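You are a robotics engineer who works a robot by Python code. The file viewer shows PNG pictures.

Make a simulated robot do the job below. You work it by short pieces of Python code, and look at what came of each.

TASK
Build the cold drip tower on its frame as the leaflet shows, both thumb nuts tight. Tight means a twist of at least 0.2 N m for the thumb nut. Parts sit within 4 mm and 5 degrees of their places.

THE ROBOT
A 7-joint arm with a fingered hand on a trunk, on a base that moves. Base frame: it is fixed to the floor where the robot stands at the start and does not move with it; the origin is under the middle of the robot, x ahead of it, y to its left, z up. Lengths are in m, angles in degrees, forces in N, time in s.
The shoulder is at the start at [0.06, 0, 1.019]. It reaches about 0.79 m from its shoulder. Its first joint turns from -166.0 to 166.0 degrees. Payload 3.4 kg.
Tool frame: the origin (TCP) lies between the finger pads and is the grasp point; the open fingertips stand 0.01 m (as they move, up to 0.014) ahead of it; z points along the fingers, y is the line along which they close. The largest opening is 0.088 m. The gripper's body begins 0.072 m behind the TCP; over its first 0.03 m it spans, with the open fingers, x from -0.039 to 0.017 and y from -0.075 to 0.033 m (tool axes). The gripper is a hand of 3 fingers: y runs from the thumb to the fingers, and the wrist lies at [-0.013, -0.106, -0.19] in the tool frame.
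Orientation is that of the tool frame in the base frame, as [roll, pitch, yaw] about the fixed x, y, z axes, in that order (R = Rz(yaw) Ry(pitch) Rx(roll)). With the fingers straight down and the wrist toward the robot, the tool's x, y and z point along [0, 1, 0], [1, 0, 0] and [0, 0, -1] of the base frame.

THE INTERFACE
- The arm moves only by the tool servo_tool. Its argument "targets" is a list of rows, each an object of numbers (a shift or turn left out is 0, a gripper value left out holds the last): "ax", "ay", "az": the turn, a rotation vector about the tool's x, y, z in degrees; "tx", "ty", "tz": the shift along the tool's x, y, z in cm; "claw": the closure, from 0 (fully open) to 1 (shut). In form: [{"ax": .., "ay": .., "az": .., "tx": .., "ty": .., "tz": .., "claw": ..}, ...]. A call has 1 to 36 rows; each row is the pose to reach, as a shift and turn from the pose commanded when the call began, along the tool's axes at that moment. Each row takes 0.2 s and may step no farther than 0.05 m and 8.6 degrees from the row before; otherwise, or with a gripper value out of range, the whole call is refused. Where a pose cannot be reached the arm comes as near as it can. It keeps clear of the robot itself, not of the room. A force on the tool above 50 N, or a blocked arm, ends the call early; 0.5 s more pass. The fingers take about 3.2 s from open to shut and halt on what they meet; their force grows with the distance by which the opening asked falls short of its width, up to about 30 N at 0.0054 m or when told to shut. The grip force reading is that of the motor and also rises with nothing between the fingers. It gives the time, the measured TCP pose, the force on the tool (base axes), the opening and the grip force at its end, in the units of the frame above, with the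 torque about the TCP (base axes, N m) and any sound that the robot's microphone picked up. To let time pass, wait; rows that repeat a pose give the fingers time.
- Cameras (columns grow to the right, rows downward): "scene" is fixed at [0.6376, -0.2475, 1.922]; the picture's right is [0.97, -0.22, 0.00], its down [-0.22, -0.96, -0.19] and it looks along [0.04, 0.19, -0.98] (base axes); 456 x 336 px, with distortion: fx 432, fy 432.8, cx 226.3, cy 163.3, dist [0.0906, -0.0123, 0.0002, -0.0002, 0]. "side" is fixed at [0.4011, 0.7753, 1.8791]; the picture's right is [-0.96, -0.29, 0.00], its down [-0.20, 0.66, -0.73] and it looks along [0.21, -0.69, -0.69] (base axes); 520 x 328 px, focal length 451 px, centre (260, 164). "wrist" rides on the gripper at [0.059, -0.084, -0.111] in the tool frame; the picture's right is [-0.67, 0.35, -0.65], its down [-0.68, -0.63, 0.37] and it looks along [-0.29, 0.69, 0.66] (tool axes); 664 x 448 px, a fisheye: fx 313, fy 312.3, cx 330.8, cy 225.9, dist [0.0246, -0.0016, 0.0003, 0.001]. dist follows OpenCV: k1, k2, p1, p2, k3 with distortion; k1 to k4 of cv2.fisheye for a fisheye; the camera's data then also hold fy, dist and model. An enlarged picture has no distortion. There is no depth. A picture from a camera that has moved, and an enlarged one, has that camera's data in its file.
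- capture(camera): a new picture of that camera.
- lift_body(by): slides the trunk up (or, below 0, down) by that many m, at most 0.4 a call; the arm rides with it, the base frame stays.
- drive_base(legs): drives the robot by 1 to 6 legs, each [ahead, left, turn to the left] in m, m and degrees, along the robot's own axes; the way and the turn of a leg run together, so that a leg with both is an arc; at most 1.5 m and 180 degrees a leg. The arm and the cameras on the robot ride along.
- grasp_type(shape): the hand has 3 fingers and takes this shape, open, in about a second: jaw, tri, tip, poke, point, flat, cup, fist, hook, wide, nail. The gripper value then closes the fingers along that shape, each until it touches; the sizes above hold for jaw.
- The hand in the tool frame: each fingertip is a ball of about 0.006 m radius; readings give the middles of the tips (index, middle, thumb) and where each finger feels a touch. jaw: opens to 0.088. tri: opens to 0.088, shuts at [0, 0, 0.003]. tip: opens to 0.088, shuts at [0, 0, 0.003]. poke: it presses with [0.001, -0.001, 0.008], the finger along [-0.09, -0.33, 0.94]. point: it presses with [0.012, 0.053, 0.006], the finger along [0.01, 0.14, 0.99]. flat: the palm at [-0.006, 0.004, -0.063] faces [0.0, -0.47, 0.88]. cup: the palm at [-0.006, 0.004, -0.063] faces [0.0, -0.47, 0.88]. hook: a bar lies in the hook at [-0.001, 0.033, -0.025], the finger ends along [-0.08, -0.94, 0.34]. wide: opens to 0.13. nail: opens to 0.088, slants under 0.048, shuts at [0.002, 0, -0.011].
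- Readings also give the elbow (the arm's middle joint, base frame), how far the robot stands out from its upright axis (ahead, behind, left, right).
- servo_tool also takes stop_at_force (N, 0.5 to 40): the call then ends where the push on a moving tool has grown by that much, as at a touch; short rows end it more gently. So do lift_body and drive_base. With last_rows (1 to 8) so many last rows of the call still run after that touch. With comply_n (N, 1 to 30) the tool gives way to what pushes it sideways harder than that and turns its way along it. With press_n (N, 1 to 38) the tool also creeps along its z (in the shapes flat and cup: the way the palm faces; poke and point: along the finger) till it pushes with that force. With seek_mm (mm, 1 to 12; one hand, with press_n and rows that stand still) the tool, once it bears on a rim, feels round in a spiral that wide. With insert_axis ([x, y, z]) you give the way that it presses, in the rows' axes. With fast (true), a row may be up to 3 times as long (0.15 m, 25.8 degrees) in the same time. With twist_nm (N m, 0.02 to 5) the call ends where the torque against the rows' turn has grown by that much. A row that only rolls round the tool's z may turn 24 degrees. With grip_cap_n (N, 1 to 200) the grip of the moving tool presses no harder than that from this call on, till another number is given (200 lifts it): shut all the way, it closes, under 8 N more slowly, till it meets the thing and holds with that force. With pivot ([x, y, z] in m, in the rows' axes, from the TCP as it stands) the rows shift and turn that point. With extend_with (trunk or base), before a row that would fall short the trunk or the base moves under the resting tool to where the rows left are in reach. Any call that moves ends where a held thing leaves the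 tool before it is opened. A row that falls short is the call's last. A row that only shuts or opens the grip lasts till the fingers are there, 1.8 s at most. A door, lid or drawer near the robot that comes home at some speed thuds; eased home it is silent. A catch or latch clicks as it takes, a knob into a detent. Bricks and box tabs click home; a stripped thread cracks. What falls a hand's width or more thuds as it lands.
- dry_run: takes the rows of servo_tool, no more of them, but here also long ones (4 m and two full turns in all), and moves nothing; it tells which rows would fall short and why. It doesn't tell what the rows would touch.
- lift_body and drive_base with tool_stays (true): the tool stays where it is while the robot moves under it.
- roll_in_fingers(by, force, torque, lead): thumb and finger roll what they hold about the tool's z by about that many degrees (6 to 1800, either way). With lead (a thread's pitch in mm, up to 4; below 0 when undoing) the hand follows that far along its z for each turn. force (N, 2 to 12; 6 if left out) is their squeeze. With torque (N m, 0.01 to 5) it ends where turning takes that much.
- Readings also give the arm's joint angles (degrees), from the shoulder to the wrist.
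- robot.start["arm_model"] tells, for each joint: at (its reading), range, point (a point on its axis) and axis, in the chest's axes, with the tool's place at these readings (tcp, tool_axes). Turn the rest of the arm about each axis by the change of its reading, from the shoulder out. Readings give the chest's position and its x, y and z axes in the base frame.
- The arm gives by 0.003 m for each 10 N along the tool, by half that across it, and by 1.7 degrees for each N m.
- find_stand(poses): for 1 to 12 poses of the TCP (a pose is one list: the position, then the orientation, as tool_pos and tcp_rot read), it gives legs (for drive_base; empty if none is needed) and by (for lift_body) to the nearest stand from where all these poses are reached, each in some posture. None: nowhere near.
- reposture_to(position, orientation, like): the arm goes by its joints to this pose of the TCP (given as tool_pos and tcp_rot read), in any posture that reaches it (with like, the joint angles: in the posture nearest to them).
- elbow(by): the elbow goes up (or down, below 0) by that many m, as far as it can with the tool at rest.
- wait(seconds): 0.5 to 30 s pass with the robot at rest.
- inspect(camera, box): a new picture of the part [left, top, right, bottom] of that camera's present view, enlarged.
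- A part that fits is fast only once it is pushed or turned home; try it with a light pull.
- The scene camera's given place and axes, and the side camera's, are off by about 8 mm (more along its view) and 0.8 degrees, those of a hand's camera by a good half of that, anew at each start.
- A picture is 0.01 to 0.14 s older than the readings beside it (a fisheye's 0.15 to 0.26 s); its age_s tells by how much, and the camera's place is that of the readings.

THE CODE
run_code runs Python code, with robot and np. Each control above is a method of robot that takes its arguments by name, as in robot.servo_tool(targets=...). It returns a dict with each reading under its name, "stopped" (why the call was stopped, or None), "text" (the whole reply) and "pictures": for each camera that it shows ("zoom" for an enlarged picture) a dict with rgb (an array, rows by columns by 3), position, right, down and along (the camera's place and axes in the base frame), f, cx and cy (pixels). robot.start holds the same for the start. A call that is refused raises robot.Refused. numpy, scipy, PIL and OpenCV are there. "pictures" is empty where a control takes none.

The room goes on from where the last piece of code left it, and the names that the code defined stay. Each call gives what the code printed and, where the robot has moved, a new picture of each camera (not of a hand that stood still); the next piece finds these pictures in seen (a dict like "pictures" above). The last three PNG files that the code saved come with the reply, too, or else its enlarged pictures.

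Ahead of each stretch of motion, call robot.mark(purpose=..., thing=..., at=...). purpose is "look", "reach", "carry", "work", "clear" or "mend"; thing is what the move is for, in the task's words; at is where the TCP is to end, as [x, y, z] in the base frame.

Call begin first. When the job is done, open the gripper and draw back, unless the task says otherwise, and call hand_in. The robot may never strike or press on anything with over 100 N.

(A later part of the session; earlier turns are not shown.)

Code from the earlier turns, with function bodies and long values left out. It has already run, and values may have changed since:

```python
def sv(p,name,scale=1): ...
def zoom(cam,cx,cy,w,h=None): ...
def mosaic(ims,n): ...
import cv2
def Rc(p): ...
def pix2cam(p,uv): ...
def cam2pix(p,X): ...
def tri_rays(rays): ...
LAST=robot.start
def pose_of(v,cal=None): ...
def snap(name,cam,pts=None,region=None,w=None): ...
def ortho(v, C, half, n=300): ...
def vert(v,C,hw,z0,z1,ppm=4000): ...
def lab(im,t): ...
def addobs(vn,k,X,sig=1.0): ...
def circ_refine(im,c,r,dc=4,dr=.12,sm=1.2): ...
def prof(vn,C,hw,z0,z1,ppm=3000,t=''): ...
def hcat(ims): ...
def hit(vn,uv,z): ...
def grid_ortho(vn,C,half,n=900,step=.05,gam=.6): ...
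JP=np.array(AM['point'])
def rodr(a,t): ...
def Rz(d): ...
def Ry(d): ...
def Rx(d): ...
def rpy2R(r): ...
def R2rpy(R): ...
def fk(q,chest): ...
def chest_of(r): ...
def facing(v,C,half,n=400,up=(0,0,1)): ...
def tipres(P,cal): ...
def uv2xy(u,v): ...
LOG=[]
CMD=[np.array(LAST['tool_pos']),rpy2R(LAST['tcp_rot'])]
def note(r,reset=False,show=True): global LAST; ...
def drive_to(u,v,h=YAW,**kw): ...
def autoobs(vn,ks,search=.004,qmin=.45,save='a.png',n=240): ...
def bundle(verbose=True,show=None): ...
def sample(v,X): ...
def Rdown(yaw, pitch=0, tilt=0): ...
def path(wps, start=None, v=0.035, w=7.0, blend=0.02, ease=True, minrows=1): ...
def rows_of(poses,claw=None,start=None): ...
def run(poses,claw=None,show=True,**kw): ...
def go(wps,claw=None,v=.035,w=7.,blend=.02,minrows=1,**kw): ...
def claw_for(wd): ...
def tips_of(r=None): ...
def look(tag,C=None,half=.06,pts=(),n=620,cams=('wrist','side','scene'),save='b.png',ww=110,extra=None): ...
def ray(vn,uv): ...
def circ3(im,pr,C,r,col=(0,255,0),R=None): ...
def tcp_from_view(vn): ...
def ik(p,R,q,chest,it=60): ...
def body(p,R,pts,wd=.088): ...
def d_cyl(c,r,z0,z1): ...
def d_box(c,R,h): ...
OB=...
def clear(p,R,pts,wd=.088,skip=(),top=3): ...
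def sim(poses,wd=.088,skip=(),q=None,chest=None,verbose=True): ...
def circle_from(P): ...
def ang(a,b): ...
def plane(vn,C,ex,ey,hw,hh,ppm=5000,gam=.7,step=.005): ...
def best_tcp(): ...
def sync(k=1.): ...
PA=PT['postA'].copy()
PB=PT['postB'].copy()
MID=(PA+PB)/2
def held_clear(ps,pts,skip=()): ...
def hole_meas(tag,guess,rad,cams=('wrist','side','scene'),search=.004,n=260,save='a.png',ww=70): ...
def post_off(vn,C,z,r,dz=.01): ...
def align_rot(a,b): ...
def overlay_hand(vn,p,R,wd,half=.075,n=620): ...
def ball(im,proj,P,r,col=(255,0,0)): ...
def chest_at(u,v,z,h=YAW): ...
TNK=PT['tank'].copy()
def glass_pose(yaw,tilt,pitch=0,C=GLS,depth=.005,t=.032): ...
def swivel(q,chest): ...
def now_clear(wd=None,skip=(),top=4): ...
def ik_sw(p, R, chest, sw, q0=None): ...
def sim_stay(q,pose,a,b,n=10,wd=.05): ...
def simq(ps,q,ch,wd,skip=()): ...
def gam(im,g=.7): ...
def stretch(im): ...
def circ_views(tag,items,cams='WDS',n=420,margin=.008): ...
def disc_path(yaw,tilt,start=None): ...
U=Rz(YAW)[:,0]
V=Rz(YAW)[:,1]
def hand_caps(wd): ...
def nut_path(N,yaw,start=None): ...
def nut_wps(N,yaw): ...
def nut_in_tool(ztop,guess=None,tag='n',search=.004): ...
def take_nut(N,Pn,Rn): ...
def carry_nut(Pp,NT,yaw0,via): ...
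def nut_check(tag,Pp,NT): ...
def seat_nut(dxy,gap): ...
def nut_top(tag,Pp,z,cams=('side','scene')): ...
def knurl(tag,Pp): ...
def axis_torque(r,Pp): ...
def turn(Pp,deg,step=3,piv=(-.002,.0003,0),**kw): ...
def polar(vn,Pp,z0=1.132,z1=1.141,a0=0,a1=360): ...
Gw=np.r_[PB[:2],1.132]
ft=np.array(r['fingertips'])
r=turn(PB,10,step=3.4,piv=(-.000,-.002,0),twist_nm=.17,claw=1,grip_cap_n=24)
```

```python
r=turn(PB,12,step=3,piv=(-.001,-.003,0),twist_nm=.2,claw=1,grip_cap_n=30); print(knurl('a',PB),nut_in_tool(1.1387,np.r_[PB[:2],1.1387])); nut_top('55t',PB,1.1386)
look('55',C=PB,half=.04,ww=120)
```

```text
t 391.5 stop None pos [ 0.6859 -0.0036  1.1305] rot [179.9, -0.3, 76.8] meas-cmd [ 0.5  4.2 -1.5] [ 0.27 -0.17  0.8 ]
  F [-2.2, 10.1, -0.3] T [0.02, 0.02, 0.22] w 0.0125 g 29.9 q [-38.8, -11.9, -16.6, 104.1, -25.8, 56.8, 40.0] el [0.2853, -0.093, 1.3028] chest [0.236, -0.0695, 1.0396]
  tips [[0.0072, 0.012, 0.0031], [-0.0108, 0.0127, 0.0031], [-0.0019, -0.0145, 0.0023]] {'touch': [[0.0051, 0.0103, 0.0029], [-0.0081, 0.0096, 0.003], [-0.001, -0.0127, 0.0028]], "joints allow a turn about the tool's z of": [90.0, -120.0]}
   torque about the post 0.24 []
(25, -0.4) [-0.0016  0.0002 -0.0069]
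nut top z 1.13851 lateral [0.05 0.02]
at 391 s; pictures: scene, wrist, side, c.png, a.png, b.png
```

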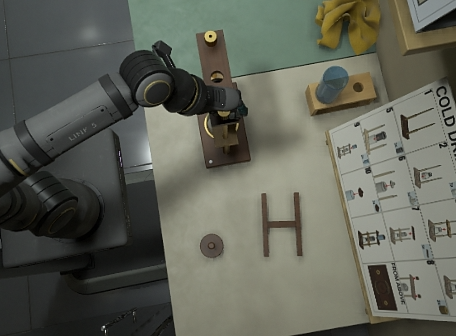

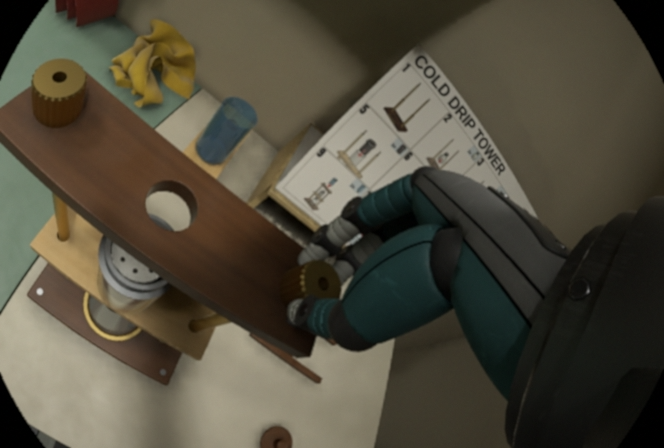

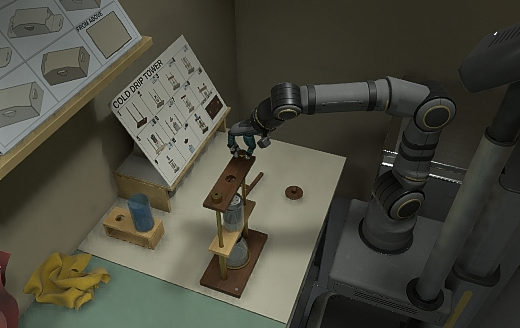

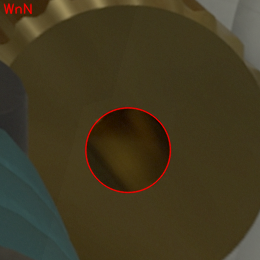

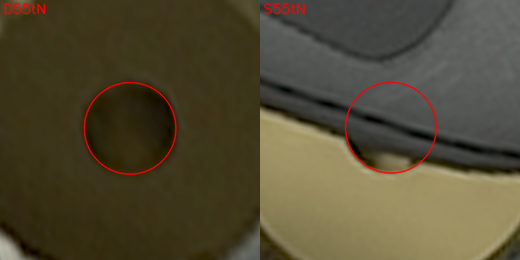

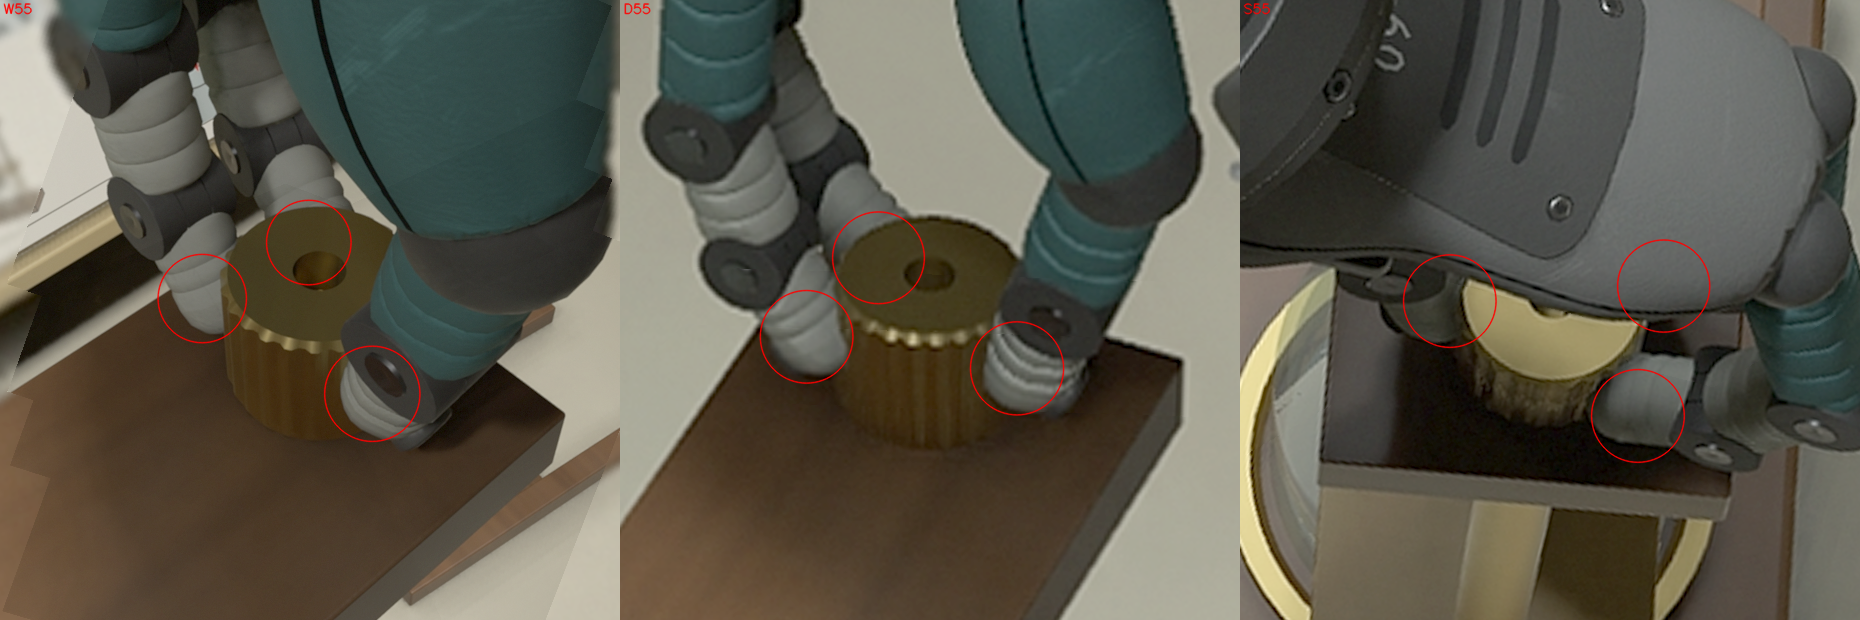

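```python
robot.mark(purpose='work',thing='thumb nut',at=[float(x) for x in LAST['tool_pos']])
k0=knurl('b0',PB)
r=turn(PB,9,step=3,piv=(-.001,-.003,0),twist_nm=.12,claw=1,grip_cap_n=30)
print(k0,knurl('b1',PB)); print(r['touch'])
```

```text
t 392.4 stop None pos [ 0.6862 -0.0035  1.1304] rot [-180.0, -0.3, 68.1] meas-cmd [ 0.8  4.8 -1.6] [ 0.28 -0.11  1.1 ]
  F [-1.2, 10.3, 0.3] T [0.0, -0.02, 0.31] w 0.0125 g 29.8 q [-37.6, -9.9, -13.6, 102.4, -29.8, 61.2, 50.8] el [0.2918, -0.0891, 1.3024] chest [0.2362, -0.0694, 1.0396]
  tips [[0.0072, 0.012, 0.0031], [-0.0108, 0.0127, 0.0031], [-0.0016, -0.0154, 0.0027]] {'touch': [[0.0055, 0.0096, 0.0039], [-0.0091, 0.0092, 0.0032], [-0.0006, -0.0116, 0.0026]], "joints allow a turn about the tool's z of": [80.0, -130.0]}
   torque about the post 0.333 []
(25, -0.4) (24, -6.7)
[[0.0055, 0.0096, 0.0039], [-0.0091, 0.0092, 0.0032], [-0.0006, -0.0116, 0.0026]]
at 392 s; pictures: scene, wrist, side, 1753_zoom.png, 1756_zoom.png
```

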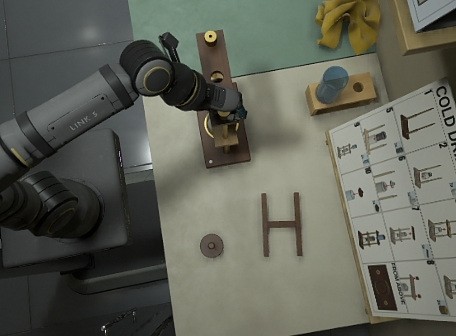

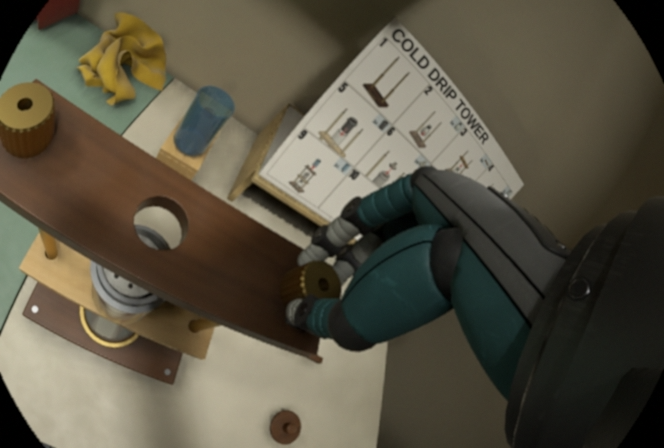

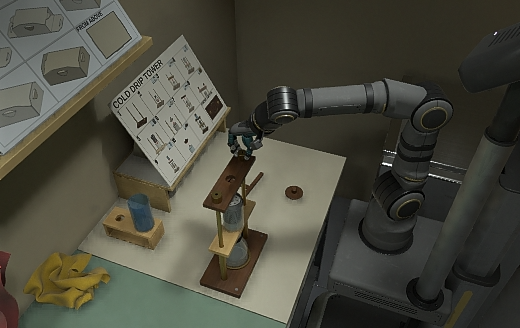

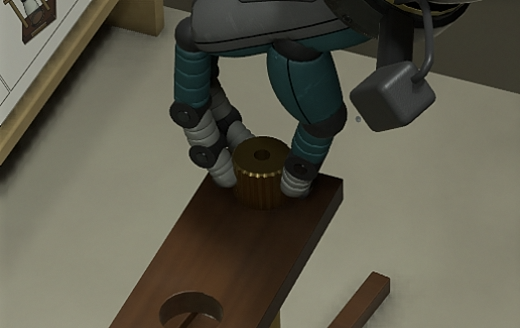

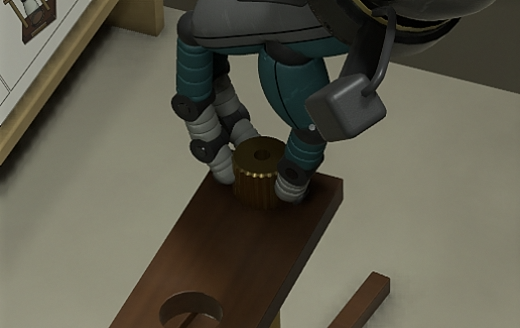

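```python
H=hole_meas('t0',{'tank':TNK},{'tank':.0295},cams=('side','scene'),search=.008)
print(tri_rays([H['D','tank'],H['S','tank']]),TNK)
a=robot.inspect(camera='scene',box=[335,150,456,325])['pictures']['zoom']['rgb']
b=robot.inspect(camera='side',box=[145,80,230,190])['pictures']['zoom']['rgb']
print(a.shape,b.shape)
sv(np.ascontiguousarray(np.rot90(cv2.resize(a,None,fx=2,fy=2,interpolation=cv2.INTER_CUBIC))),'b.png')
sv(cv2.resize(b,None,fx=2,fy=2,interpolation=cv2.INTER_CUBIC),'c.png')
```

```text
Dt0 tank [ 0.01 -0.01] r 29.51 q 0.59
St0 tank [0.   0.01] r 29.49 q 0.85
(array([0.9678, 0.0704, 0.9464]), [np.float64(1.8859065718138731e-06), np.float64(1.8859065724757942e-06)]) [0.9678 0.0704 0.9464]
(334, 456, 3) (328, 520, 3)
at 392 s; pictures: a.png, b.png, c.png
```

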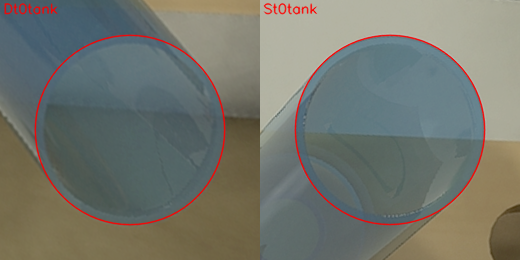

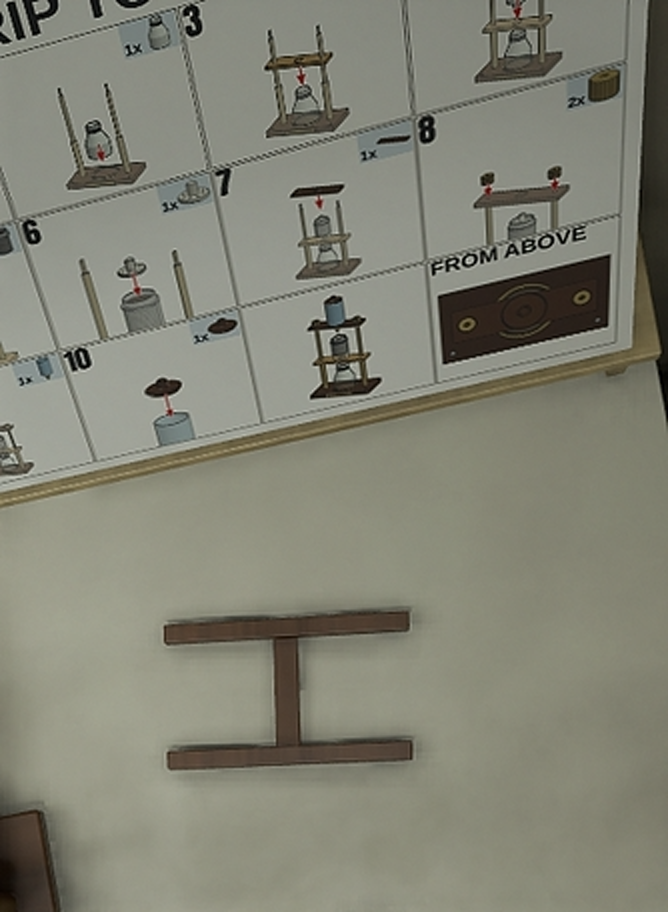

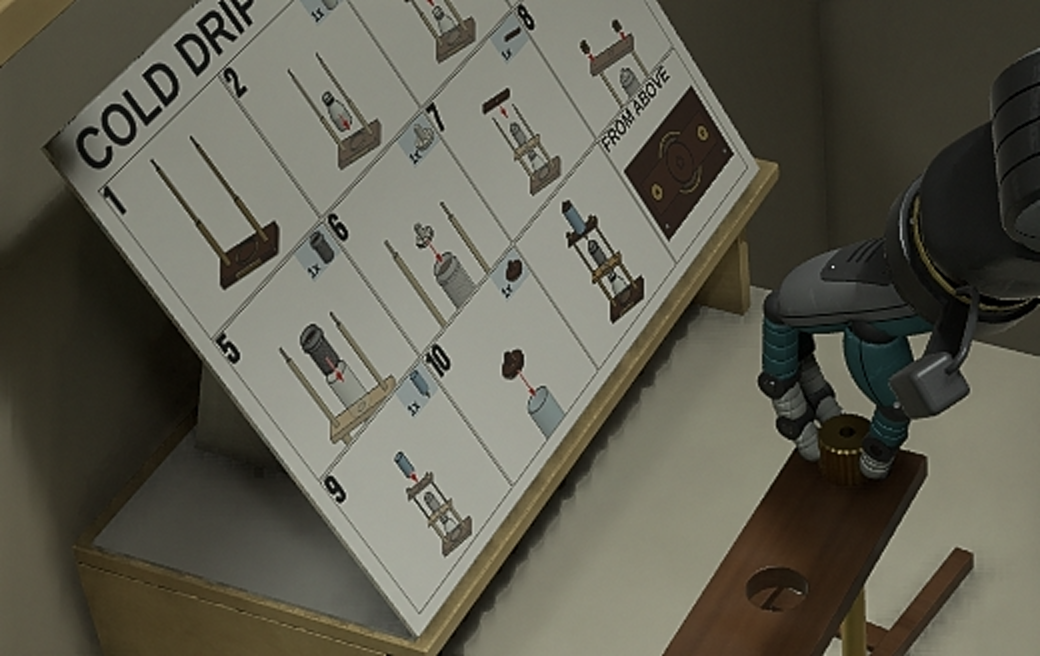

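```python
print(JP[1], PA,PB,MID)
print([ (j['range']) for j in robot.start['arm_model']['joints']] if 'joints' in robot.start['arm_model'] else robot.start['arm_model'])
HOLE=np.array([.6894,.0712,1.1185])
res=[]
for v in (.25,.3,.35,.4,.45):
  for cz in (1.0,1.04,1.1):
    ch=chest_at(.245,v,cz)
    for yaw in (-40,-30,-20,-10,0,10,20,30):
      for tilt in (0,15,25,35,45,60):
        p,R=glass_pose(yaw,tilt,C=TNK,depth=.012,t=.035)
        for sw in (-60,-40,-20,0,20,40):
            o=ik_sw(p,R,ch,sw)
            if o is None or o[1]>.56: continue
            c=clear(p,R,o[0],.075,('tank',))[0]
            res.append((c[0],v,cz,yaw,tilt,sw,round(o[1],3),c[1:]))
res.sort(reverse=True)
for t in (15,25,35,45,60):
    print('tilt',t)
    for x in [x for x in res if x[4]==t][:4]: print('  ',x)
    for x in [x for x in res if x[4]==t and x[5]==0][:3]: print('  sw0',x)
print(swivel(np.array(LAST['joint angles']),chest_of(LAST)))
```

```text
[ 0.0608 -0.0004  0.0003] [0.6946 0.1453 1.1324] [ 0.6841 -0.0044  1.1324] [0.6893 0.0704 1.1324]
{'at': [40.64, -20.72, -9.32, 87.8, 24.22, 87.41, -45.65], 'range': [[-164.0, 164.0], [-84.0, 118.0], [-147.0, 147.0], [2.0, 147.0], [-164.0, 164.0], [-115.0, 115.0], [-172.0, 172.0]], 'point': [[0.0607, -0.0003, -0.1532], [0.0608, -0.0004, 0.0003], [0.0399, 0.0176, 0.0734], [0.0115, 0.0347, 0.2559], [0.0597, -0.0275, 0.3256], [0.1831, -0.1785, 0.4067], [0.2252, -0.1785, 0.3508]], 'axis': [[-0.0008, 0.0004, -1.0], [0.6513, 0.7588, -0.0002], [-0.2677, 0.2301, 0.9356], [0.7577, 0.6501, 0.0569], [0.5845, -0.7148, 0.3841], [0.5718, 0.6986, 0.43], [0.6015, -0.0006, -0.7989]], 'slides': [False, False, False, False, False, False, False], 'tcp': [0.289, -0.1659, 0.2169], 'tool_axes': [[0.0008, 1.0, -0.0002], [1.0, -0.0008, -0.0004], [-0.0004, -0.0002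, -1.0]]}
tilt 15
   (0.0091, 0.25, 1.1, 20, 15, 40, np.float64(0.559), ('dshelf', 'fore'))
   (0.0072, 0.3, 1.1, 30, 15, 40, np.float64(0.557), ('dshelf', 'fore'))
   (0.0058, 0.25, 1.1, 20, 15, 20, np.float64(0.559), ('nutA', 'fore'))
   (0.005, 0.25, 1.1, 30, 15, 40, np.float64(0.549), ('dshelf', 'fore'))
  sw0 (-0.0044, 0.25, 1.1, 30, 15, 0, np.float64(0.549), ('nutA', 'fore'))
  sw0 (-0.0047, 0.25, 1.1, 20, 15, 0, np.float64(0.559), ('nutA', 'fore'))
  sw0 (-0.0058, 0.3, 1.1, 30, 15, 0, np.float64(0.557), ('nutA', 'fore'))
tilt 25
   (0.0262, 0.35, 1.1, 10, 25, 40, np.float64(0.557), ('dshelf', 'fore'))
   (0.0225, 0.25, 1.1, 0, 25, 40, np.float64(0.557), ('dshelf', 'fore'))
   (0.0219, 0.3, 1.1, 10, 25, 40, np.float64(0.547), ('dshelf', 'fore'))
   (0.0168, 0.35, 1.1, 10, 25, 20, np.float64(0.557), ('dshelf', 'fore'))
  sw0 (0.0055, 0.35, 1.1, 10, 25, 0, np.float64(0.557), ('dshelf', 'fore'))
  sw0 (0.0034, 0.3, 1.1, 10, 25, 0, np.float64(0.547), ('dshelf', 'fore'))
  sw0 (0.0026, 0.25, 1.1, 0, 25, 0, np.float64(0.557), ('nutA', 'fore'))
tilt 35
   (0.0504, 0.35, 1.1, -10, 35, 40, np.float64(0.556), ('leaflet', 'middle'))
   (0.0504, 0.35, 1.04, -10, 35, 40, np.float64(0.557), ('leaflet', 'middle'))
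   (0.0462, 0.3, 1.1, -10, 35, 40, np.float64(0.549), ('dshelf', 'fore'))
   (0.0446, 0.3, 1.04, -10, 35, 40, np.float64(0.551), ('dshelf', 'fore'))
  sw0 (0.027, 0.35, 1.1, -10, 35, 0, np.float64(0.556), ('dshelf', 'fore'))
  sw0 (0.0251, 0.35, 1.04, -10, 35, 0, np.float64(0.557), ('dshelf', 'fore'))
  sw0 (0.0175, 0.3, 1.1, -10, 35, 0, np.float64(0.549), ('dshelf', 'fore'))
tilt 45
   (0.0561, 0.4, 1.04, -20, 45, 40, np.float64(0.559), ('leaflet', 'index'))
   (0.0561, 0.4, 1.04, -20, 45, 20, np.float64(0.559), ('leaflet', 'index'))
   (0.0561, 0.35, 1.1, -20, 45, 40, np.float64(0.552), ('leaflet', 'index'))
   (0.0561, 0.35, 1.1, -20, 45, 20, np.float64(0.552), ('leaflet', 'index'))
  sw0 (0.0543, 0.4, 1.04, -20, 45, 0, np.float64(0.559), ('dshelf', 'fore'))
  sw0 (0.0438, 0.45, 1.04, -10, 45, 0, np.float64(0.558), ('dshelf', 'fore'))
  sw0 (0.0436, 0.35, 1.0, -20, 45, 0, np.float64(0.553), ('dshelf', 'fore'))
tilt 60
   (0.0586, 0.4, 1.04, -30, 60, 40, np.float64(0.555), ('leaflet', 'index'))
   (0.0586, 0.4, 1.04, -30, 60, 20, np.float64(0.555), ('leaflet', 'index'))
   (0.0586, 0.4, 1.04, -30, 60, 0, np.float64(0.555), ('leaflet', 'index'))
   (0.0586, 0.4, 1.04, -30, 60, -20, np.float64(0.555), ('leaflet', 'index'))
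  sw0 (0.0586, 0.4, 1.04, -30, 60, 0, np.float64(0.555), ('leaflet', 'index'))
  sw0 (0.0586, 0.4, 1.0, -30, 60, 0, np.float64(0.554), ('leaflet', 'index'))
  sw0 (0.0586, 0.35, 1.1, -30, 60, 0, np.float64(0.554), ('leaflet', 'index'))
(np.float64(-3.0), np.float64(0.4131))
at 392 s; pictures: none, as the robot has not moved
```

```python
def tank_pose(yaw,tilt,C,d=.022):
    R=Rdown(yaw,0,tilt); return C-[0,0,d]-R@[-.0015,-.0005,.003],R
q0=np.array(LAST['joint angles']); ch0=chest_of(LAST); p0=np.array(LAST['tool_pos']); R0=rpy2R(LAST['tcp_rot'])
for v,yaw,tilt in [(.35,-20,50),(.38,-20,50),(.35,-25,55),(.33,-30,60),(.40,-15,45),(.38,-20,45)]:
    print('==',v,yaw,tilt)
    pg,Rg=tank_pose(yaw,tilt,TNK)
    pt=np.array([.76,-.12,1.21])
    ps=path([(p0+[0,0,.045],R0),(pt,Rg)],start=(p0,R0))
    q,s=simq(ps[3:],q0,ch0,.05); print(' rise',len(ps),s,np.round(q))
    # drive
    w=(9,)
    for vv in np.linspace(-.056,v,15):
        ch=chest_at(.243,vv,1.04); pp,RR,pts=fk(q,ch)[:3]; w=min(w,clear(pp,RR,pts,.08)[0])
    print(' drive',w,pp)
    pre=pg-Rg[:,2]*.07
    ps=path([(pre,Rg),(pg,Rg)],start=(pp,RR)); q,s=simq(ps,q,ch,.085,('tank',)); print(' reach',len(ps),s,np.round(q),swivel(q,ch))
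    print('   tank clear',min(clear(p,R,None,.085,[k for k in OB if k!='tank'])[0] for p,R in ps))
    ps=path([(pg+[0,0,.07],Rg)],start=(pg,Rg)); q,s=simq(ps,q,ch,.06,('tank',)); print(' lift',s,np.round(q),swivel(q,ch))
```

```text
== 0.35 -20 50
 rise 17 (0.031, 'nutB', 'thumb') j6min 65 j7 62..149 j4 86..99 step 8 sw 1.0 [-27.   5.  -8.  86. -58.  81. 149.]
 drive (0.0769, 'nutA', 'middle') [0.7895 0.276  1.21  ]
 reach 13 (0.0516, 'leaflet', 'index') j6min 40 j7 150..162 j4 53..92 step 10 sw 11.8 [  1.  62. -13.  53. -57.  43. 156.] (np.float64(11.8), np.float64(0.5419))
   tank clear (0.0044, 'tank', 'thumb')
 lift (0.0523, 'dshelf', 'fore') j6min 44 j7 146..154 j4 50..53 step 3 sw 8.5 [  3.  56. -10.  50. -53.  48. 146.] (np.float64(8.5), np.float64(0.5463))
== 0.38 -20 50
 rise 17 (0.031, 'nutB', 'thumb') j6min 65 j7 62..149 j4 86..99 step 8 sw 1.0 [-27.   5.  -8.  86. -58.  81. 149.]
 drive (0.0767, 'nutA', 'middle') [0.7916 0.3059 1.21  ]
 reach 14 (0.0516, 'leaflet', 'index') j6min 38 j7 150..160 j4 50..92 step 10 sw 11.9 [  4.  63. -13.  50. -55.  41. 153.] (np.float64(11.9), np.float64(0.5465))
   tank clear (0.0044, 'tank', 'thumb')
 lift (0.0574, 'dshelf', 'fore') j6min 42 j7 143..151 j4 47..50 step 3 sw 8.4 [  6.  57. -10.  47. -52.  46. 143.] (np.float64(8.4), np.float64(0.5509))
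== 0.35 -25 55
 rise 18 (0.0304, 'nutB', 'thumb') j6min 64 j7 62..158 j4 86..101 step 8 sw 1.0 [-27.   7.  -6.  86. -62.  84. 158.]
 drive (0.0745, 'nutA', 'middle') [0.7895 0.276  1.21  ]
 reach 13 (0.0525, 'leaflet', 'index') j6min 42 j7 159..172 j4 51..92 step 11 sw 19.0 [ -4.  65. -21.  51. -54.  45. 164.] (np.float64(19.0), np.float64(0.5447))
   tank clear (0.0053, 'tank', 'thumb')
 lift (0.0641, 'leaflet', 'index') j6min 45 j7 155..163 j4 50..52 step 3 sw 15.8 [ -2.  58. -19.  50. -51.  49. 155.] (np.float64(15.8), np.float64(0.5473))
== 0.33 -30 60
 rise 19 (0.03, 'nutB', 'thumb') j6min 64 j7 62..166 j4 86..103 step 8 sw 0.9 [-26.  10.  -4.  86. -66.  88. 166.]
 drive (0.0716, 'nutA', 'middle') [0.7882 0.256  1.21  ]
 reach 13 (0.0475, 'dshelf', 'middle') j6min 41 j7 166..172 j4 48..91 step 23 sw 39.7 [-15.  73. -42.  48. -33.  46. 166.] (np.float64(39.7), np.float64(0.5497))
   tank clear (0.006, 'tank', 'thumb')
 lift (0.0653, 'leaflet', 'index') j6min 47 j7 158..165 j4 48..49 step 3 sw 36.6 [-14.  65. -41.  48. -33.  50. 158.] (np.float64(36.6), np.float64(0.5504))
== 0.4 -15 45
 rise 16 (0.0316, 'nutB', 'thumb') j6min 66 j7 61..140 j4 85..97 step 8 sw 1.1 [-27.   4. -10.  85. -54.  79. 140.]
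 drive (0.0795, 'nutB', 'middle') [0.7929 0.3258 1.21  ]
 reach 14 (0.0514, 'leaflet', 'index') j6min 33 j7 136..143 j4 47..91 step 10 sw 12.8 [  8.  64. -14.  47. -45.  38. 136.] (np.float64(12.8), np.float64(0.552))
   tank clear (0.0036, 'tank', 'thumb')
 lift (0.0513, 'dshelf', 'fore') j6min 39 j7 126..134 j4 42..46 step 3 sw 8.9 [ 10.  59. -10.  42. -42.  44. 126.] (np.float64(8.9), np.float64(0.558))
== 0.38 -20 45
 rise 17 (0.0312, 'nutB', 'thumb') j6min 67 j7 61..143 j4 81..97 step 8 sw 1.9 [-28.   8. -10.  81. -54.  84. 143.]
 drive (0.0767, 'nutA', 'middle') [0.7916 0.3059 1.21  ]
 reach 14 (0.0515, 'leaflet', 'index') j6min 42 j7 140..147 j4 43..87 step 10 sw 12.6 [  5.  66. -14.  43. -46.  46. 140.] (np.float64(12.6), np.float64(0.5573))
   tank clear (0.0036, 'tank', 'thumb')
 lift (0.0572, 'dshelf', 'fore') j6min 47 j7 131..139 j4 37..42 step 3 sw 9.6 [  7.  62. -11.  37. -43.  52. 131.] (np.float64(9.6), np.float64(0.5632))
at 392 s; pictures: none, as the robot has not moved
```

```python
pg,Rg=tank_pose(-18,50,TNK); pt=np.array([.77,-.10,1.21])
robot.mark(purpose='clear',thing='thumb nut',at=[float(x) for x in pt])
pr_=np.array([.6852,-.0036,1.1312]); Rr=Rdown(68)
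r=run([(CMD[0]*(1-s)+pr_*s,Rr) for s in (.3,.7,1,1,1)],claw=claw_for(.048))
print(r['width'])
if r['width']>.036 and np.linalg.norm(r['wrist_force'])<3:
    ps=path([(pr_+[0,0,.045],Rr),(pt,Rg)],blend=.015); sim(ps[2:],.06)
    r=run(ps,claw=[claw_for(.048)]*2+[claw_for(.085)]*(len(ps)-2),grip_cap_n=12)
```

```text
t 393.9 stop None pos [ 0.6861 -0.0037  1.1304] rot [179.9, -0.2, 68.1] meas-cmd [ 0.9 -0.1 -0.8] [ 0.15 -0.17  0.1 ]
  F [-0.1, -0.3, -0.4] T [0.03, 0.02, -0.01] w 0.047 g 0.0 q [-37.6, -9.8, -13.3, 102.6, -30.2, 61.2, 51.4] el [0.2918, -0.0891, 1.3024] chest [0.236, -0.0712, 1.0402]
  tips [[0.0052, 0.03, 0.0028], [-0.0093, 0.0299, 0.0039], [-0.0004, -0.031, 0.0021]] {'mean force': [-0.21, 0.03, 0.24], "joints allow a turn about the tool's z of": [80.0, -130.0]}
0.047
rows 15 ik err 0.0 q [-29.2   7.9  -7.9  83.3 -57.8  81.4 149.3] elbow [ 0.3611 -0.049   1.2938] [(0.0318, 'nutB', 'thumb', 1), (0.0382, 'postB', 'thumb', 2), (0.0503, 'dshelf', 'thumb', 0), (0.1235, 'knob', 'thumb', 0)]
t 397.7 stop None pos [ 0.7706 -0.0979  1.2093] rot [179.9, -49.9, -17.8] meas-cmd [ 0.6  2.1 -0.7] [-0.03  0.11  0.12]
  F [0.3, 0.1, -0.5] T [-0.02, -0.02, -0.01] w 0.0783 g 0.0 q [-28.0, 8.1, -6.4, 82.9, -58.1, 81.6, 149.2] el [0.3616, -0.0484, 1.2899] chest [0.2362, -0.0711, 1.0402]
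  tips [[0.0043, 0.0475, 0.0027], [-0.0093, 0.0478, 0.0029], [-0.0004, -0.0494, 0.0011]] {"joints allow a turn about the tool's z of": [60.0, -210.0]}
at 398 s; pictures: scene, wrist, side
```

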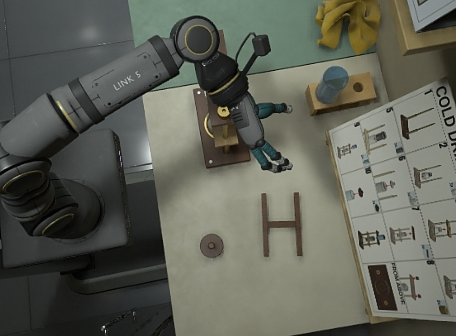

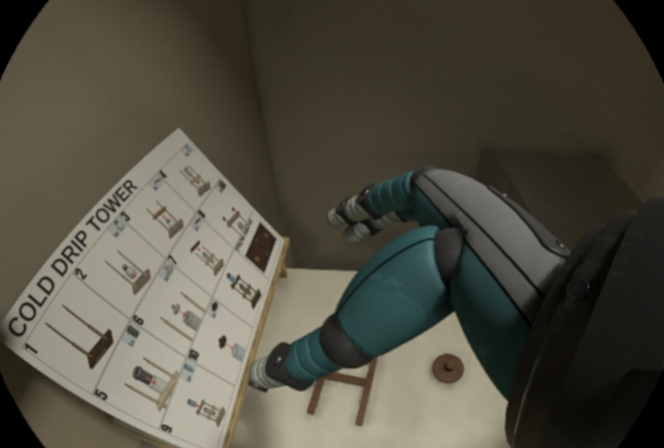

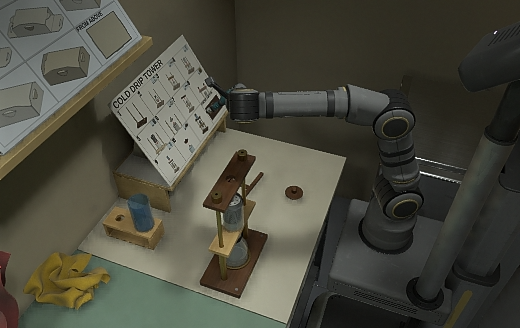

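```python
snap('Dn9','side',pts=[PA,PB,MID,MID-[0,0,.06]])
sv(hcat([prof('Dn9',PA,.03,1.09,1.16,6000),prof('Dn9',PB,.03,1.09,1.16,6000)]),'b.png')
q=np.array(LAST['joint angles']); w=(9,)
for vv in np.linspace(-.056,.38,20):
    ch=chest_at(.243,vv,1.04); pp,RR,pts=fk(q,ch)[:3]; w=min(w,clear(pp,RR,pts,.085)[0])
print(w,pp)
a=robot.inspect(camera='wrist',box=[165,335,265,440])['pictures']['zoom']['rgb']; sv(a,'c.png')
```

```text
(0.0839, 'nutA', 'middle') [0.8031 0.3293 1.21  ]
at 403 s; pictures: b.png, c.png
```

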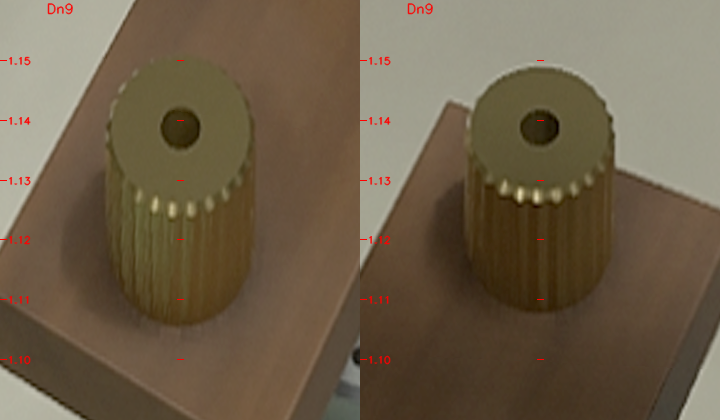

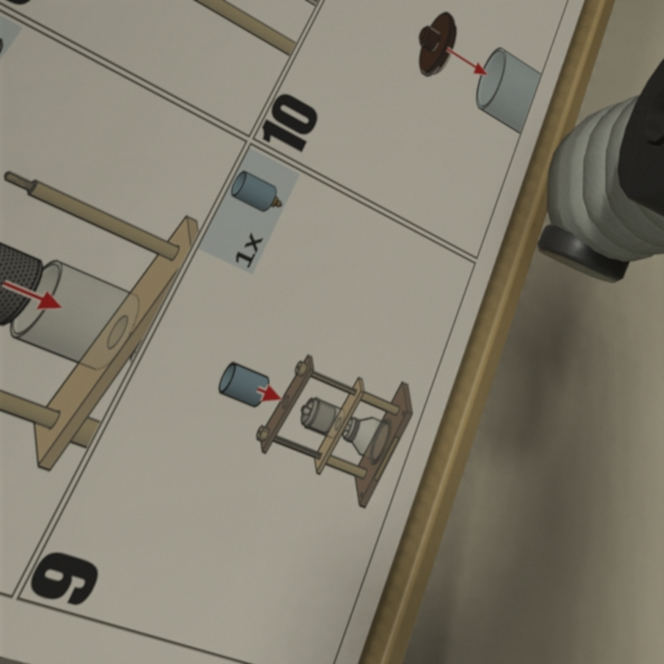

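```python
robot.mark(purpose='reach',thing='tank',at=[float(x) for x in pg])
r=drive_to(.241,.38)
c=np.array(r['chest position']); print(c[:2]@U[:2],c[:2]@V[:2],r['robot x, y, heading'])
pre=pg-Rg[:,2]*.07
ps=path([(pre,Rg),(pg,Rg,.02)]); sim(ps,.085,('tank',)); print(min(clear(p,R,None,.085,[k for k in OB if k!='tank'])[0] for p,R in ps))
print(robot.dry_run(targets=rows_of(ps+[(pg+[0,0,.035],Rg),(pg+[0,0,.07],Rg)]))['text'])
```

```text
t 406.3 stop None pos [0.7998 0.3234 1.2089] rot [179.9, -49.9, -17.8] meas-cmd [0. 0. 0.] [0. 0. 0.]
  F [1.6, 0.4, 0.2] T [-0.04, -0.01, 0.01] w 0.0783 g 0.1 q [-27.9, 8.2, -6.4, 82.8, -58.0, 81.5, 149.2] el [0.3919, 0.376, 1.2909] chest [0.2655, 0.3515, 1.0394]
  tips [[0.0043, 0.0475, 0.0027], [-0.0093, 0.0478, 0.0029], [-0.0004, -0.0494, 0.0011]] {}
0.2409778013620185 0.36874408368233863 [0.2699, 0.3479, -3.5]
rows 16 ik err 0.0 q [  4.   61.9 -13.2  52.8 -56.6  39.3 153.3] elbow [0.5686 0.308  1.1329] [(0.0514, 'leaflet', 'index', 15), (0.0553, 'dshelf', 'fore', 11), (0.0562, 'ledge', 'middle', 15), (0.0703, 'nutA', 'fore', 15)]
(0.0044, 'tank', 'thumb')
every row is in reach
fingertips at the last pose, as now bent (base frame): [[0.957, 0.022, 0.999], [0.948, 0.025, 0.989], [0.982, 0.116, 0.997]]
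at 407 s; pictures: scene, wrist, side
```

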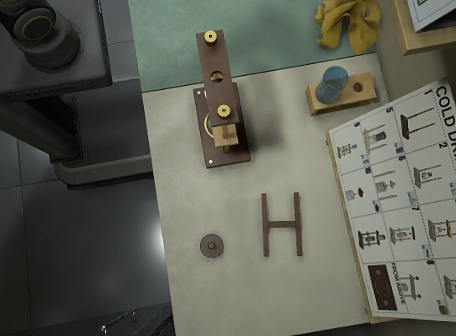

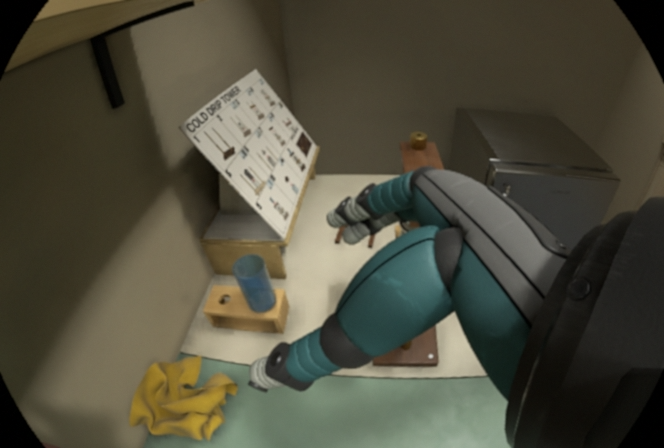

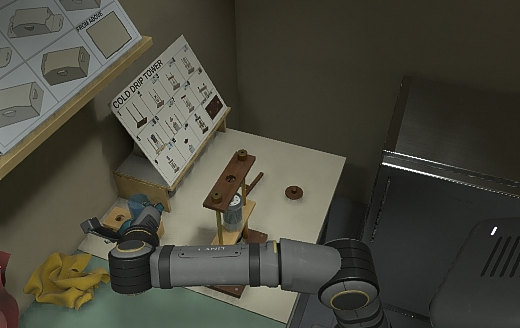

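```python
pg,Rg=tank_pose(-18,50,TNK,d=.02)
pre=pg-Rg[:,2]*.11; pre2=pg-Rg[:,2]*.035
ps=path([(pre,Rg),(pre2,Rg,.025)],blend=.04); sim(ps,.085)
r=run(ps,claw=claw_for(.085))
look('t1',C=TNK-[0,0,.01],half=.08,extra=lambda im,pr: circ3(im,pr,TNK,.0295))
print(now_clear())
```

```text
rows 14 ik err 0.0 q [  0.8  52.1 -15.9  66.3 -59.2  36.9 157.4] elbow [0.5507 0.3216 1.1736] [(0.0193, 'tank', 'index', 13), (0.052, 'dshelf', 'j7', 8), (0.0598, 'leaflet', 'index', 13), (0.07, 'nutA', 'fore', 10)]
t 412.9 stop None pos [0.9394 0.0792 0.9523] rot [179.9, -49.9, -17.8] meas-cmd [-1.5  0.5  0.4] [-0.03  0.11  0.12]
  F [0.1, -0.2, -0.3] T [-0.05, -0.01, -0.04] w 0.0783 g 0.0 q [0.4, 52.2, -16.6, 66.4, -58.5, 36.6, 157.1] el [0.5515, 0.3187, 1.1723] chest [0.2655, 0.3495, 1.0389]
  tips [[0.0043, 0.0475, 0.0027], [-0.0093, 0.0478, 0.0029], [-0.0004, -0.0494, 0.0011]] {"joints allow a turn about the tool's z of": [50.0, -20.0]}
[(0.0171, 'tank', 'index'), (0.0538, 'dshelf', 'fore'), (0.0636, 'leaflet', 'index'), (0.0691, 'nutA', 'fore')]
at 422 s; pictures: scene, wrist, side, b.png
```

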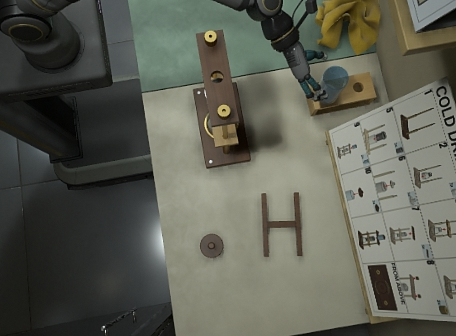

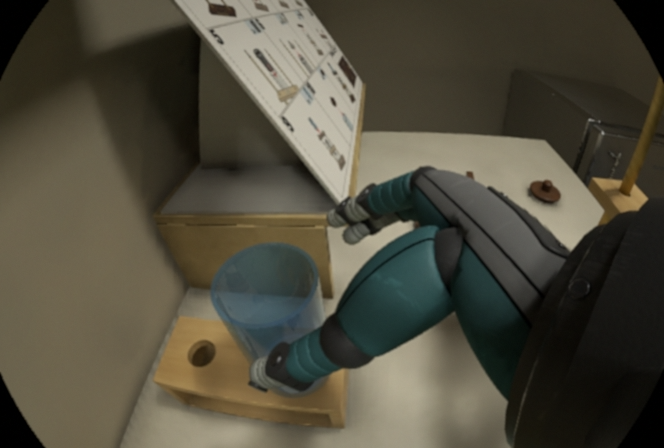

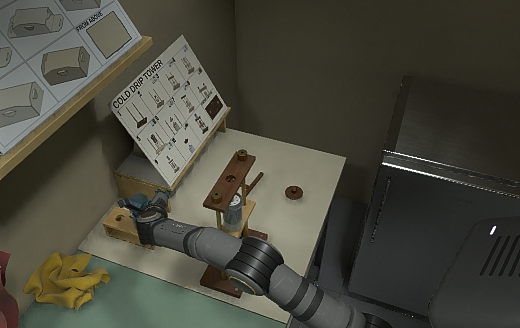

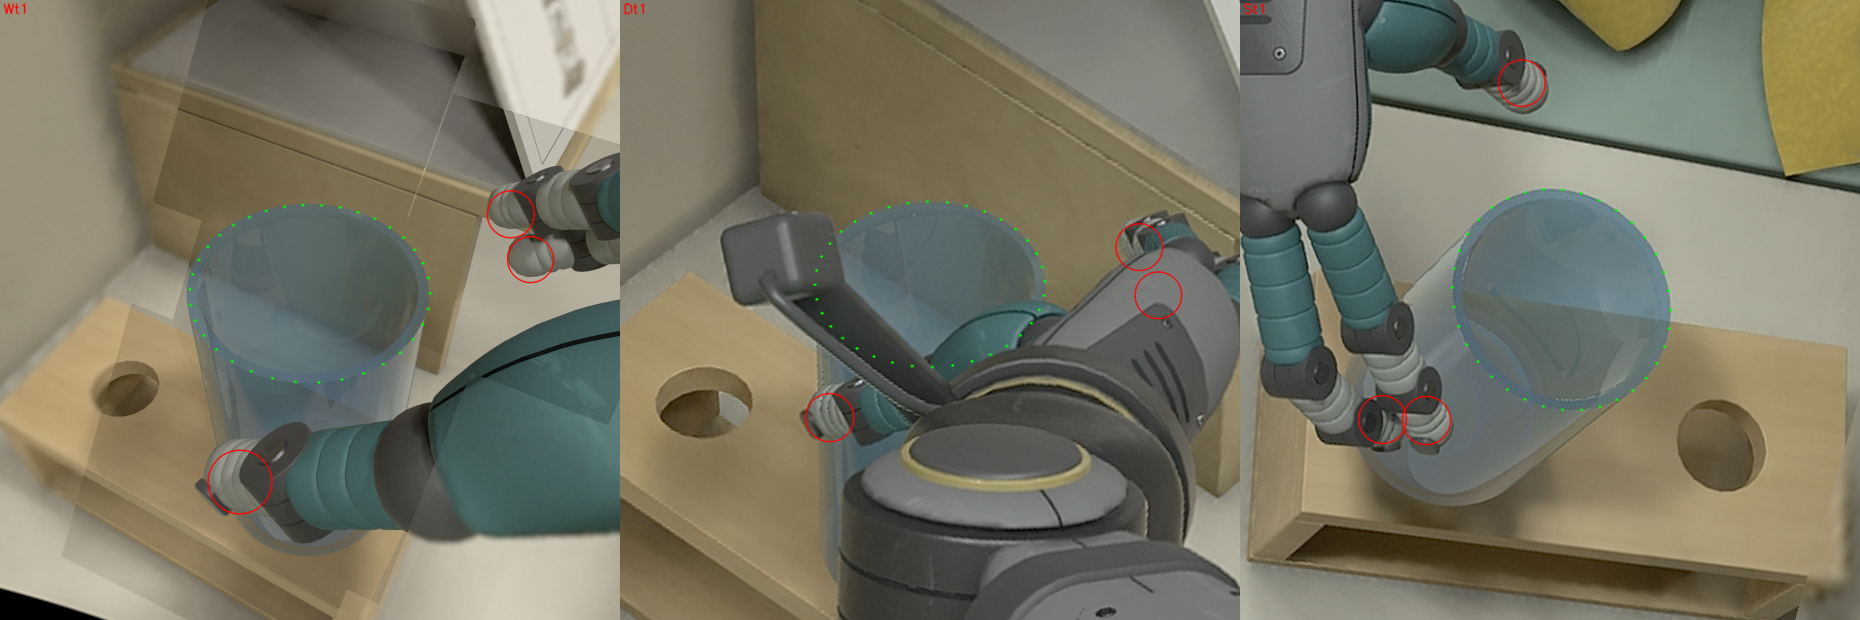

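```python
for d in (.011,.014,.017,.02):
    p,R=tank_pose(-18,50,TNK,d=d); out=[]
    for n_,a,b,r_ in hand_caps(.059):
        X=p+(np.array(a)+(np.array(b)-np.array(a))*np.linspace(0,1,30)[:,None])@R.T; dd=OB['tank'](X)-r_
        if dd.min()<.02: out.append((n_,round(dd.min()*1000,1),int(dd.argmin())))
    print(d,out)
print(best_tcp()[0]-CMD[0])
for L in LOG:
    r_=L['r']
    if r_.get('touch') and r_['width']>.04: print(r_['t'],r_['tcp_rot'],r_['width'],r_['grip_force'],r_['fingertips'],r_['touch'])
```

```text
0.011 [('index', np.float64(15.0), 29), ('index', np.float64(0.6), 29), ('middle', np.float64(0.7), 29), ('thumb', np.float64(-0.9), 29), ('thumb', np.float64(-0.5), 29)]
0.014 [('index', np.float64(13.2), 29), ('index', np.float64(0.6), 29), ('middle', np.float64(0.7), 29), ('thumb', np.float64(18.3), 29), ('thumb', np.float64(-0.9), 26), ('thumb', np.float64(-0.5), 29)]
0.017 [('index', np.float64(11.8), 29), ('index', np.float64(0.6), 29), ('middle', np.float64(0.7), 29), ('thumb', np.float64(15.7), 29), ('thumb', np.float64(-0.9), 26), ('thumb', np.float64(-0.5), 29)]
0.02 [('index', np.float64(10.8), 29), ('index', np.float64(0.6), 29), ('middle', np.float64(0.7), 29), ('thumb', np.float64(13.1), 29), ('thumb', np.float64(-0.9), 26), ('thumb', np.float64(-0.5), 29)]
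[-0.0008  0.      0.0003]
26.1 [-179.8, 0.1, 167.8] 0.0455 19.9 [[0.0043, 0.0298, 0.0026], [-0.009, 0.0299, 0.0032], [-0.0005, -0.0307, 0.0034]] [[0.0056, 0.0271, 0.0029], [-0.0084, 0.0259, 0.0028], [-0.0001, -0.0275, 0.0034]]
31.7 [-179.8, -0.3, 86.2] 0.0447 19.9 [[0.0043, 0.0298, 0.0026], [-0.009, 0.0299, 0.0032], [-0.0005, -0.0307, 0.0034]] [[0.0051, 0.0275, 0.0036], [-0.009, 0.0259, 0.0028], [-0.0003, -0.0266, 0.0037]]
33.6 [-179.7, 0.6, 86.7] 0.0447 19.9 [[0.0055, 0.03, 0.0039], [-0.0096, 0.0303, 0.0033], [-0.0005, -0.0307, 0.0034]] [[0.0042, 0.0265, 0.0049], [-0.0105, 0.0258, 0.0029], [-0.0001, -0.028, 0.0025]]
35.8 [180.0, -1.5, 87.2] 0.0437 19.9 [[0.0049, 0.0292, 0.0031], [-0.01, 0.0286, 0.003], [-0.0001, -0.0307, 0.0014]] [[0.0049, 0.0262, 0.0031], [-0.0102, 0.0264, 0.0029], [-0.0003, -0.0282, 0.0029]]
42.7 [180.0, -3.4, 86.8] 0.0436 20.1 [[0.0049, 0.0292, 0.0031], [-0.01, 0.0286, 0.003], [-0.0001, -0.0307, 0.0014]] [[0.0048, 0.0259, 0.0035], [-0.01, 0.0264, 0.0029], [-0.0001, -0.0279, 0.0021]]
58.1 [179.7, -39.6, 37.5] 0.0508 14.2 [[0.0049, 0.0315, 0.0035], [-0.0089, 0.032, 0.003], [-0.0004, -0.0319, 0.0027]] [[0.0046, 0.0279, 0.0037], [-0.0083, 0.0273, 0.0033], [-0.0007, -0.028, 0.0018]]
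60.0 [179.7, -39.6, 37.5] 0.0486 14.5 [[0.0054, 0.031, 0.0024], [-0.0089, 0.032, 0.003], [0.0, -0.0311, 0.0026]] [[0.0052, 0.0281, 0.0024], [-0.0084, 0.027, 0.0032], [0.0005, -0.0286, 0.0016]]
61.8 [179.7, -39.6, 37.5] 0.0486 14.1 [[0.0054, 0.031, 0.0024], [-0.0089, 0.032, 0.003], [0.0, -0.0311, 0.0026]] [[0.0057, 0.0282, 0.0027], [-0.0084, 0.0274, 0.0029], [-0.0009, -0.0281, 0.0015]]
64.7 [-180.0, -40.4, 20.2] 0.0486 14.3 [[0.0054, 0.031, 0.0024], [-0.0089, 0.032, 0.003], [0.0, -0.0311, 0.0026]] [[0.005, 0.0278, 0.0031], [-0.0082, 0.0266, 0.0037], [0.0005, -0.0282, 0.0019]]
69.8 [179.9, -40.2, 19.7] 0.0488 13.5 [[0.0052, 0.0308, 0.0032], [-0.0089, 0.032, 0.003], [-0.001, -0.0322, 0.0025]] [[0.0042, 0.0283, 0.0032], [-0.0082, 0.0273, 0.003], [-0.001, -0.0278, 0.0018]]
71.8 [179.9, -40.3, -0.8] 0.0492 14.4 [[0.0052, 0.0308, 0.0032], [-0.0089, 0.032, 0.003], [0.0007, -0.032, 0.0021]] [[0.0042, 0.0279, 0.003], [-0.0092, 0.0271, 0.0026], [-0.0003, -0.0286, 0.0017]]
73.1 [180.0, -40.2, -0.7] 0.0487 13.9 [[0.0052, 0.0308, 0.0032], [-0.0089, 0.032, 0.003], [-0.0009, -0.033, 0.0015]] [[0.0037, 0.0281, 0.0032], [-0.0096, 0.027, 0.003], [-0.0004, -0.0286, 0.0023]]
76.6 [-179.7, -38.9, -1.0] 0.0487 14.1 [[0.0052, 0.0308, 0.0032], [-0.0089, 0.032, 0.003], [0.0007, -0.0325, 0.0012]] [[0.0038, 0.028, 0.0033], [-0.0088, 0.0268, 0.0029], [-0.0006, -0.0287, 0.0012]]
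85.0 [179.8, -0.1, 0.2] 0.0434 13.9 [[0.0053, 0.0279, 0.0041], [-0.0087, 0.0273, 0.0026], [0.0006, -0.0285, 0.003]] [[0.0049, 0.0247, 0.0037], [-0.0078, 0.0244, 0.0028], [0.0, -0.0249, 0.0036]]
89.4 [-179.8, -0.5, 69.8] 0.0426 13.8 [[0.0053, 0.0279, 0.0041], [-0.0087, 0.0273, 0.0026], [0.0006, -0.0285, 0.003]] [[0.0045, 0.0245, 0.0035], [-0.0081, 0.0226, 0.0027], [-0.0002, -0.025, 0.0035]]
93.0 [-179.5, 0.1, 69.7] 0.0424 13.9 [[0.0056, 0.0283, 0.0034], [-0.0087, 0.0273, 0.0026], [0.0006, -0.0285, 0.003]] [[0.0048, 0.0244, 0.003], [-0.0078, 0.0239, 0.0028], [-0.0001, -0.0251, 0.0037]]
127.5 [-179.5, -0.1, 167.7] 0.0468 19.1 [[0.0046, 0.0264, 0.0033], [-0.009, 0.0281, 0.0027], [-0.0001, -0.0327, 0.0032]] [[0.0054, 0.0246, 0.0032], [-0.0087, 0.0241, 0.0029], [-0.0002, -0.0298, 0.0039]]
133.6 [179.9, 0.0, 86.2] 0.0461 20.1 [[0.0046, 0.0264, 0.0033], [-0.009, 0.0281, 0.0027], [-0.0001, -0.0327, 0.0032]] [[0.0045, 0.0238, 0.0037], [-0.0097, 0.0239, 0.0022], [0.0003, -0.0292, 0.003]]
136.8 [180.0, 0.1, 86.2] 0.0468 19.9 [[0.0046, 0.0264, 0.0033], [-0.0096, 0.0271, 0.0027], [0.001, -0.0342, 0.0033]] [[0.0047, 0.024, 0.0024], [-0.0084, 0.024, 0.0036], [0.0008, -0.0303, 0.003]]
at 424 s; pictures: none, as the robot has not moved
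```

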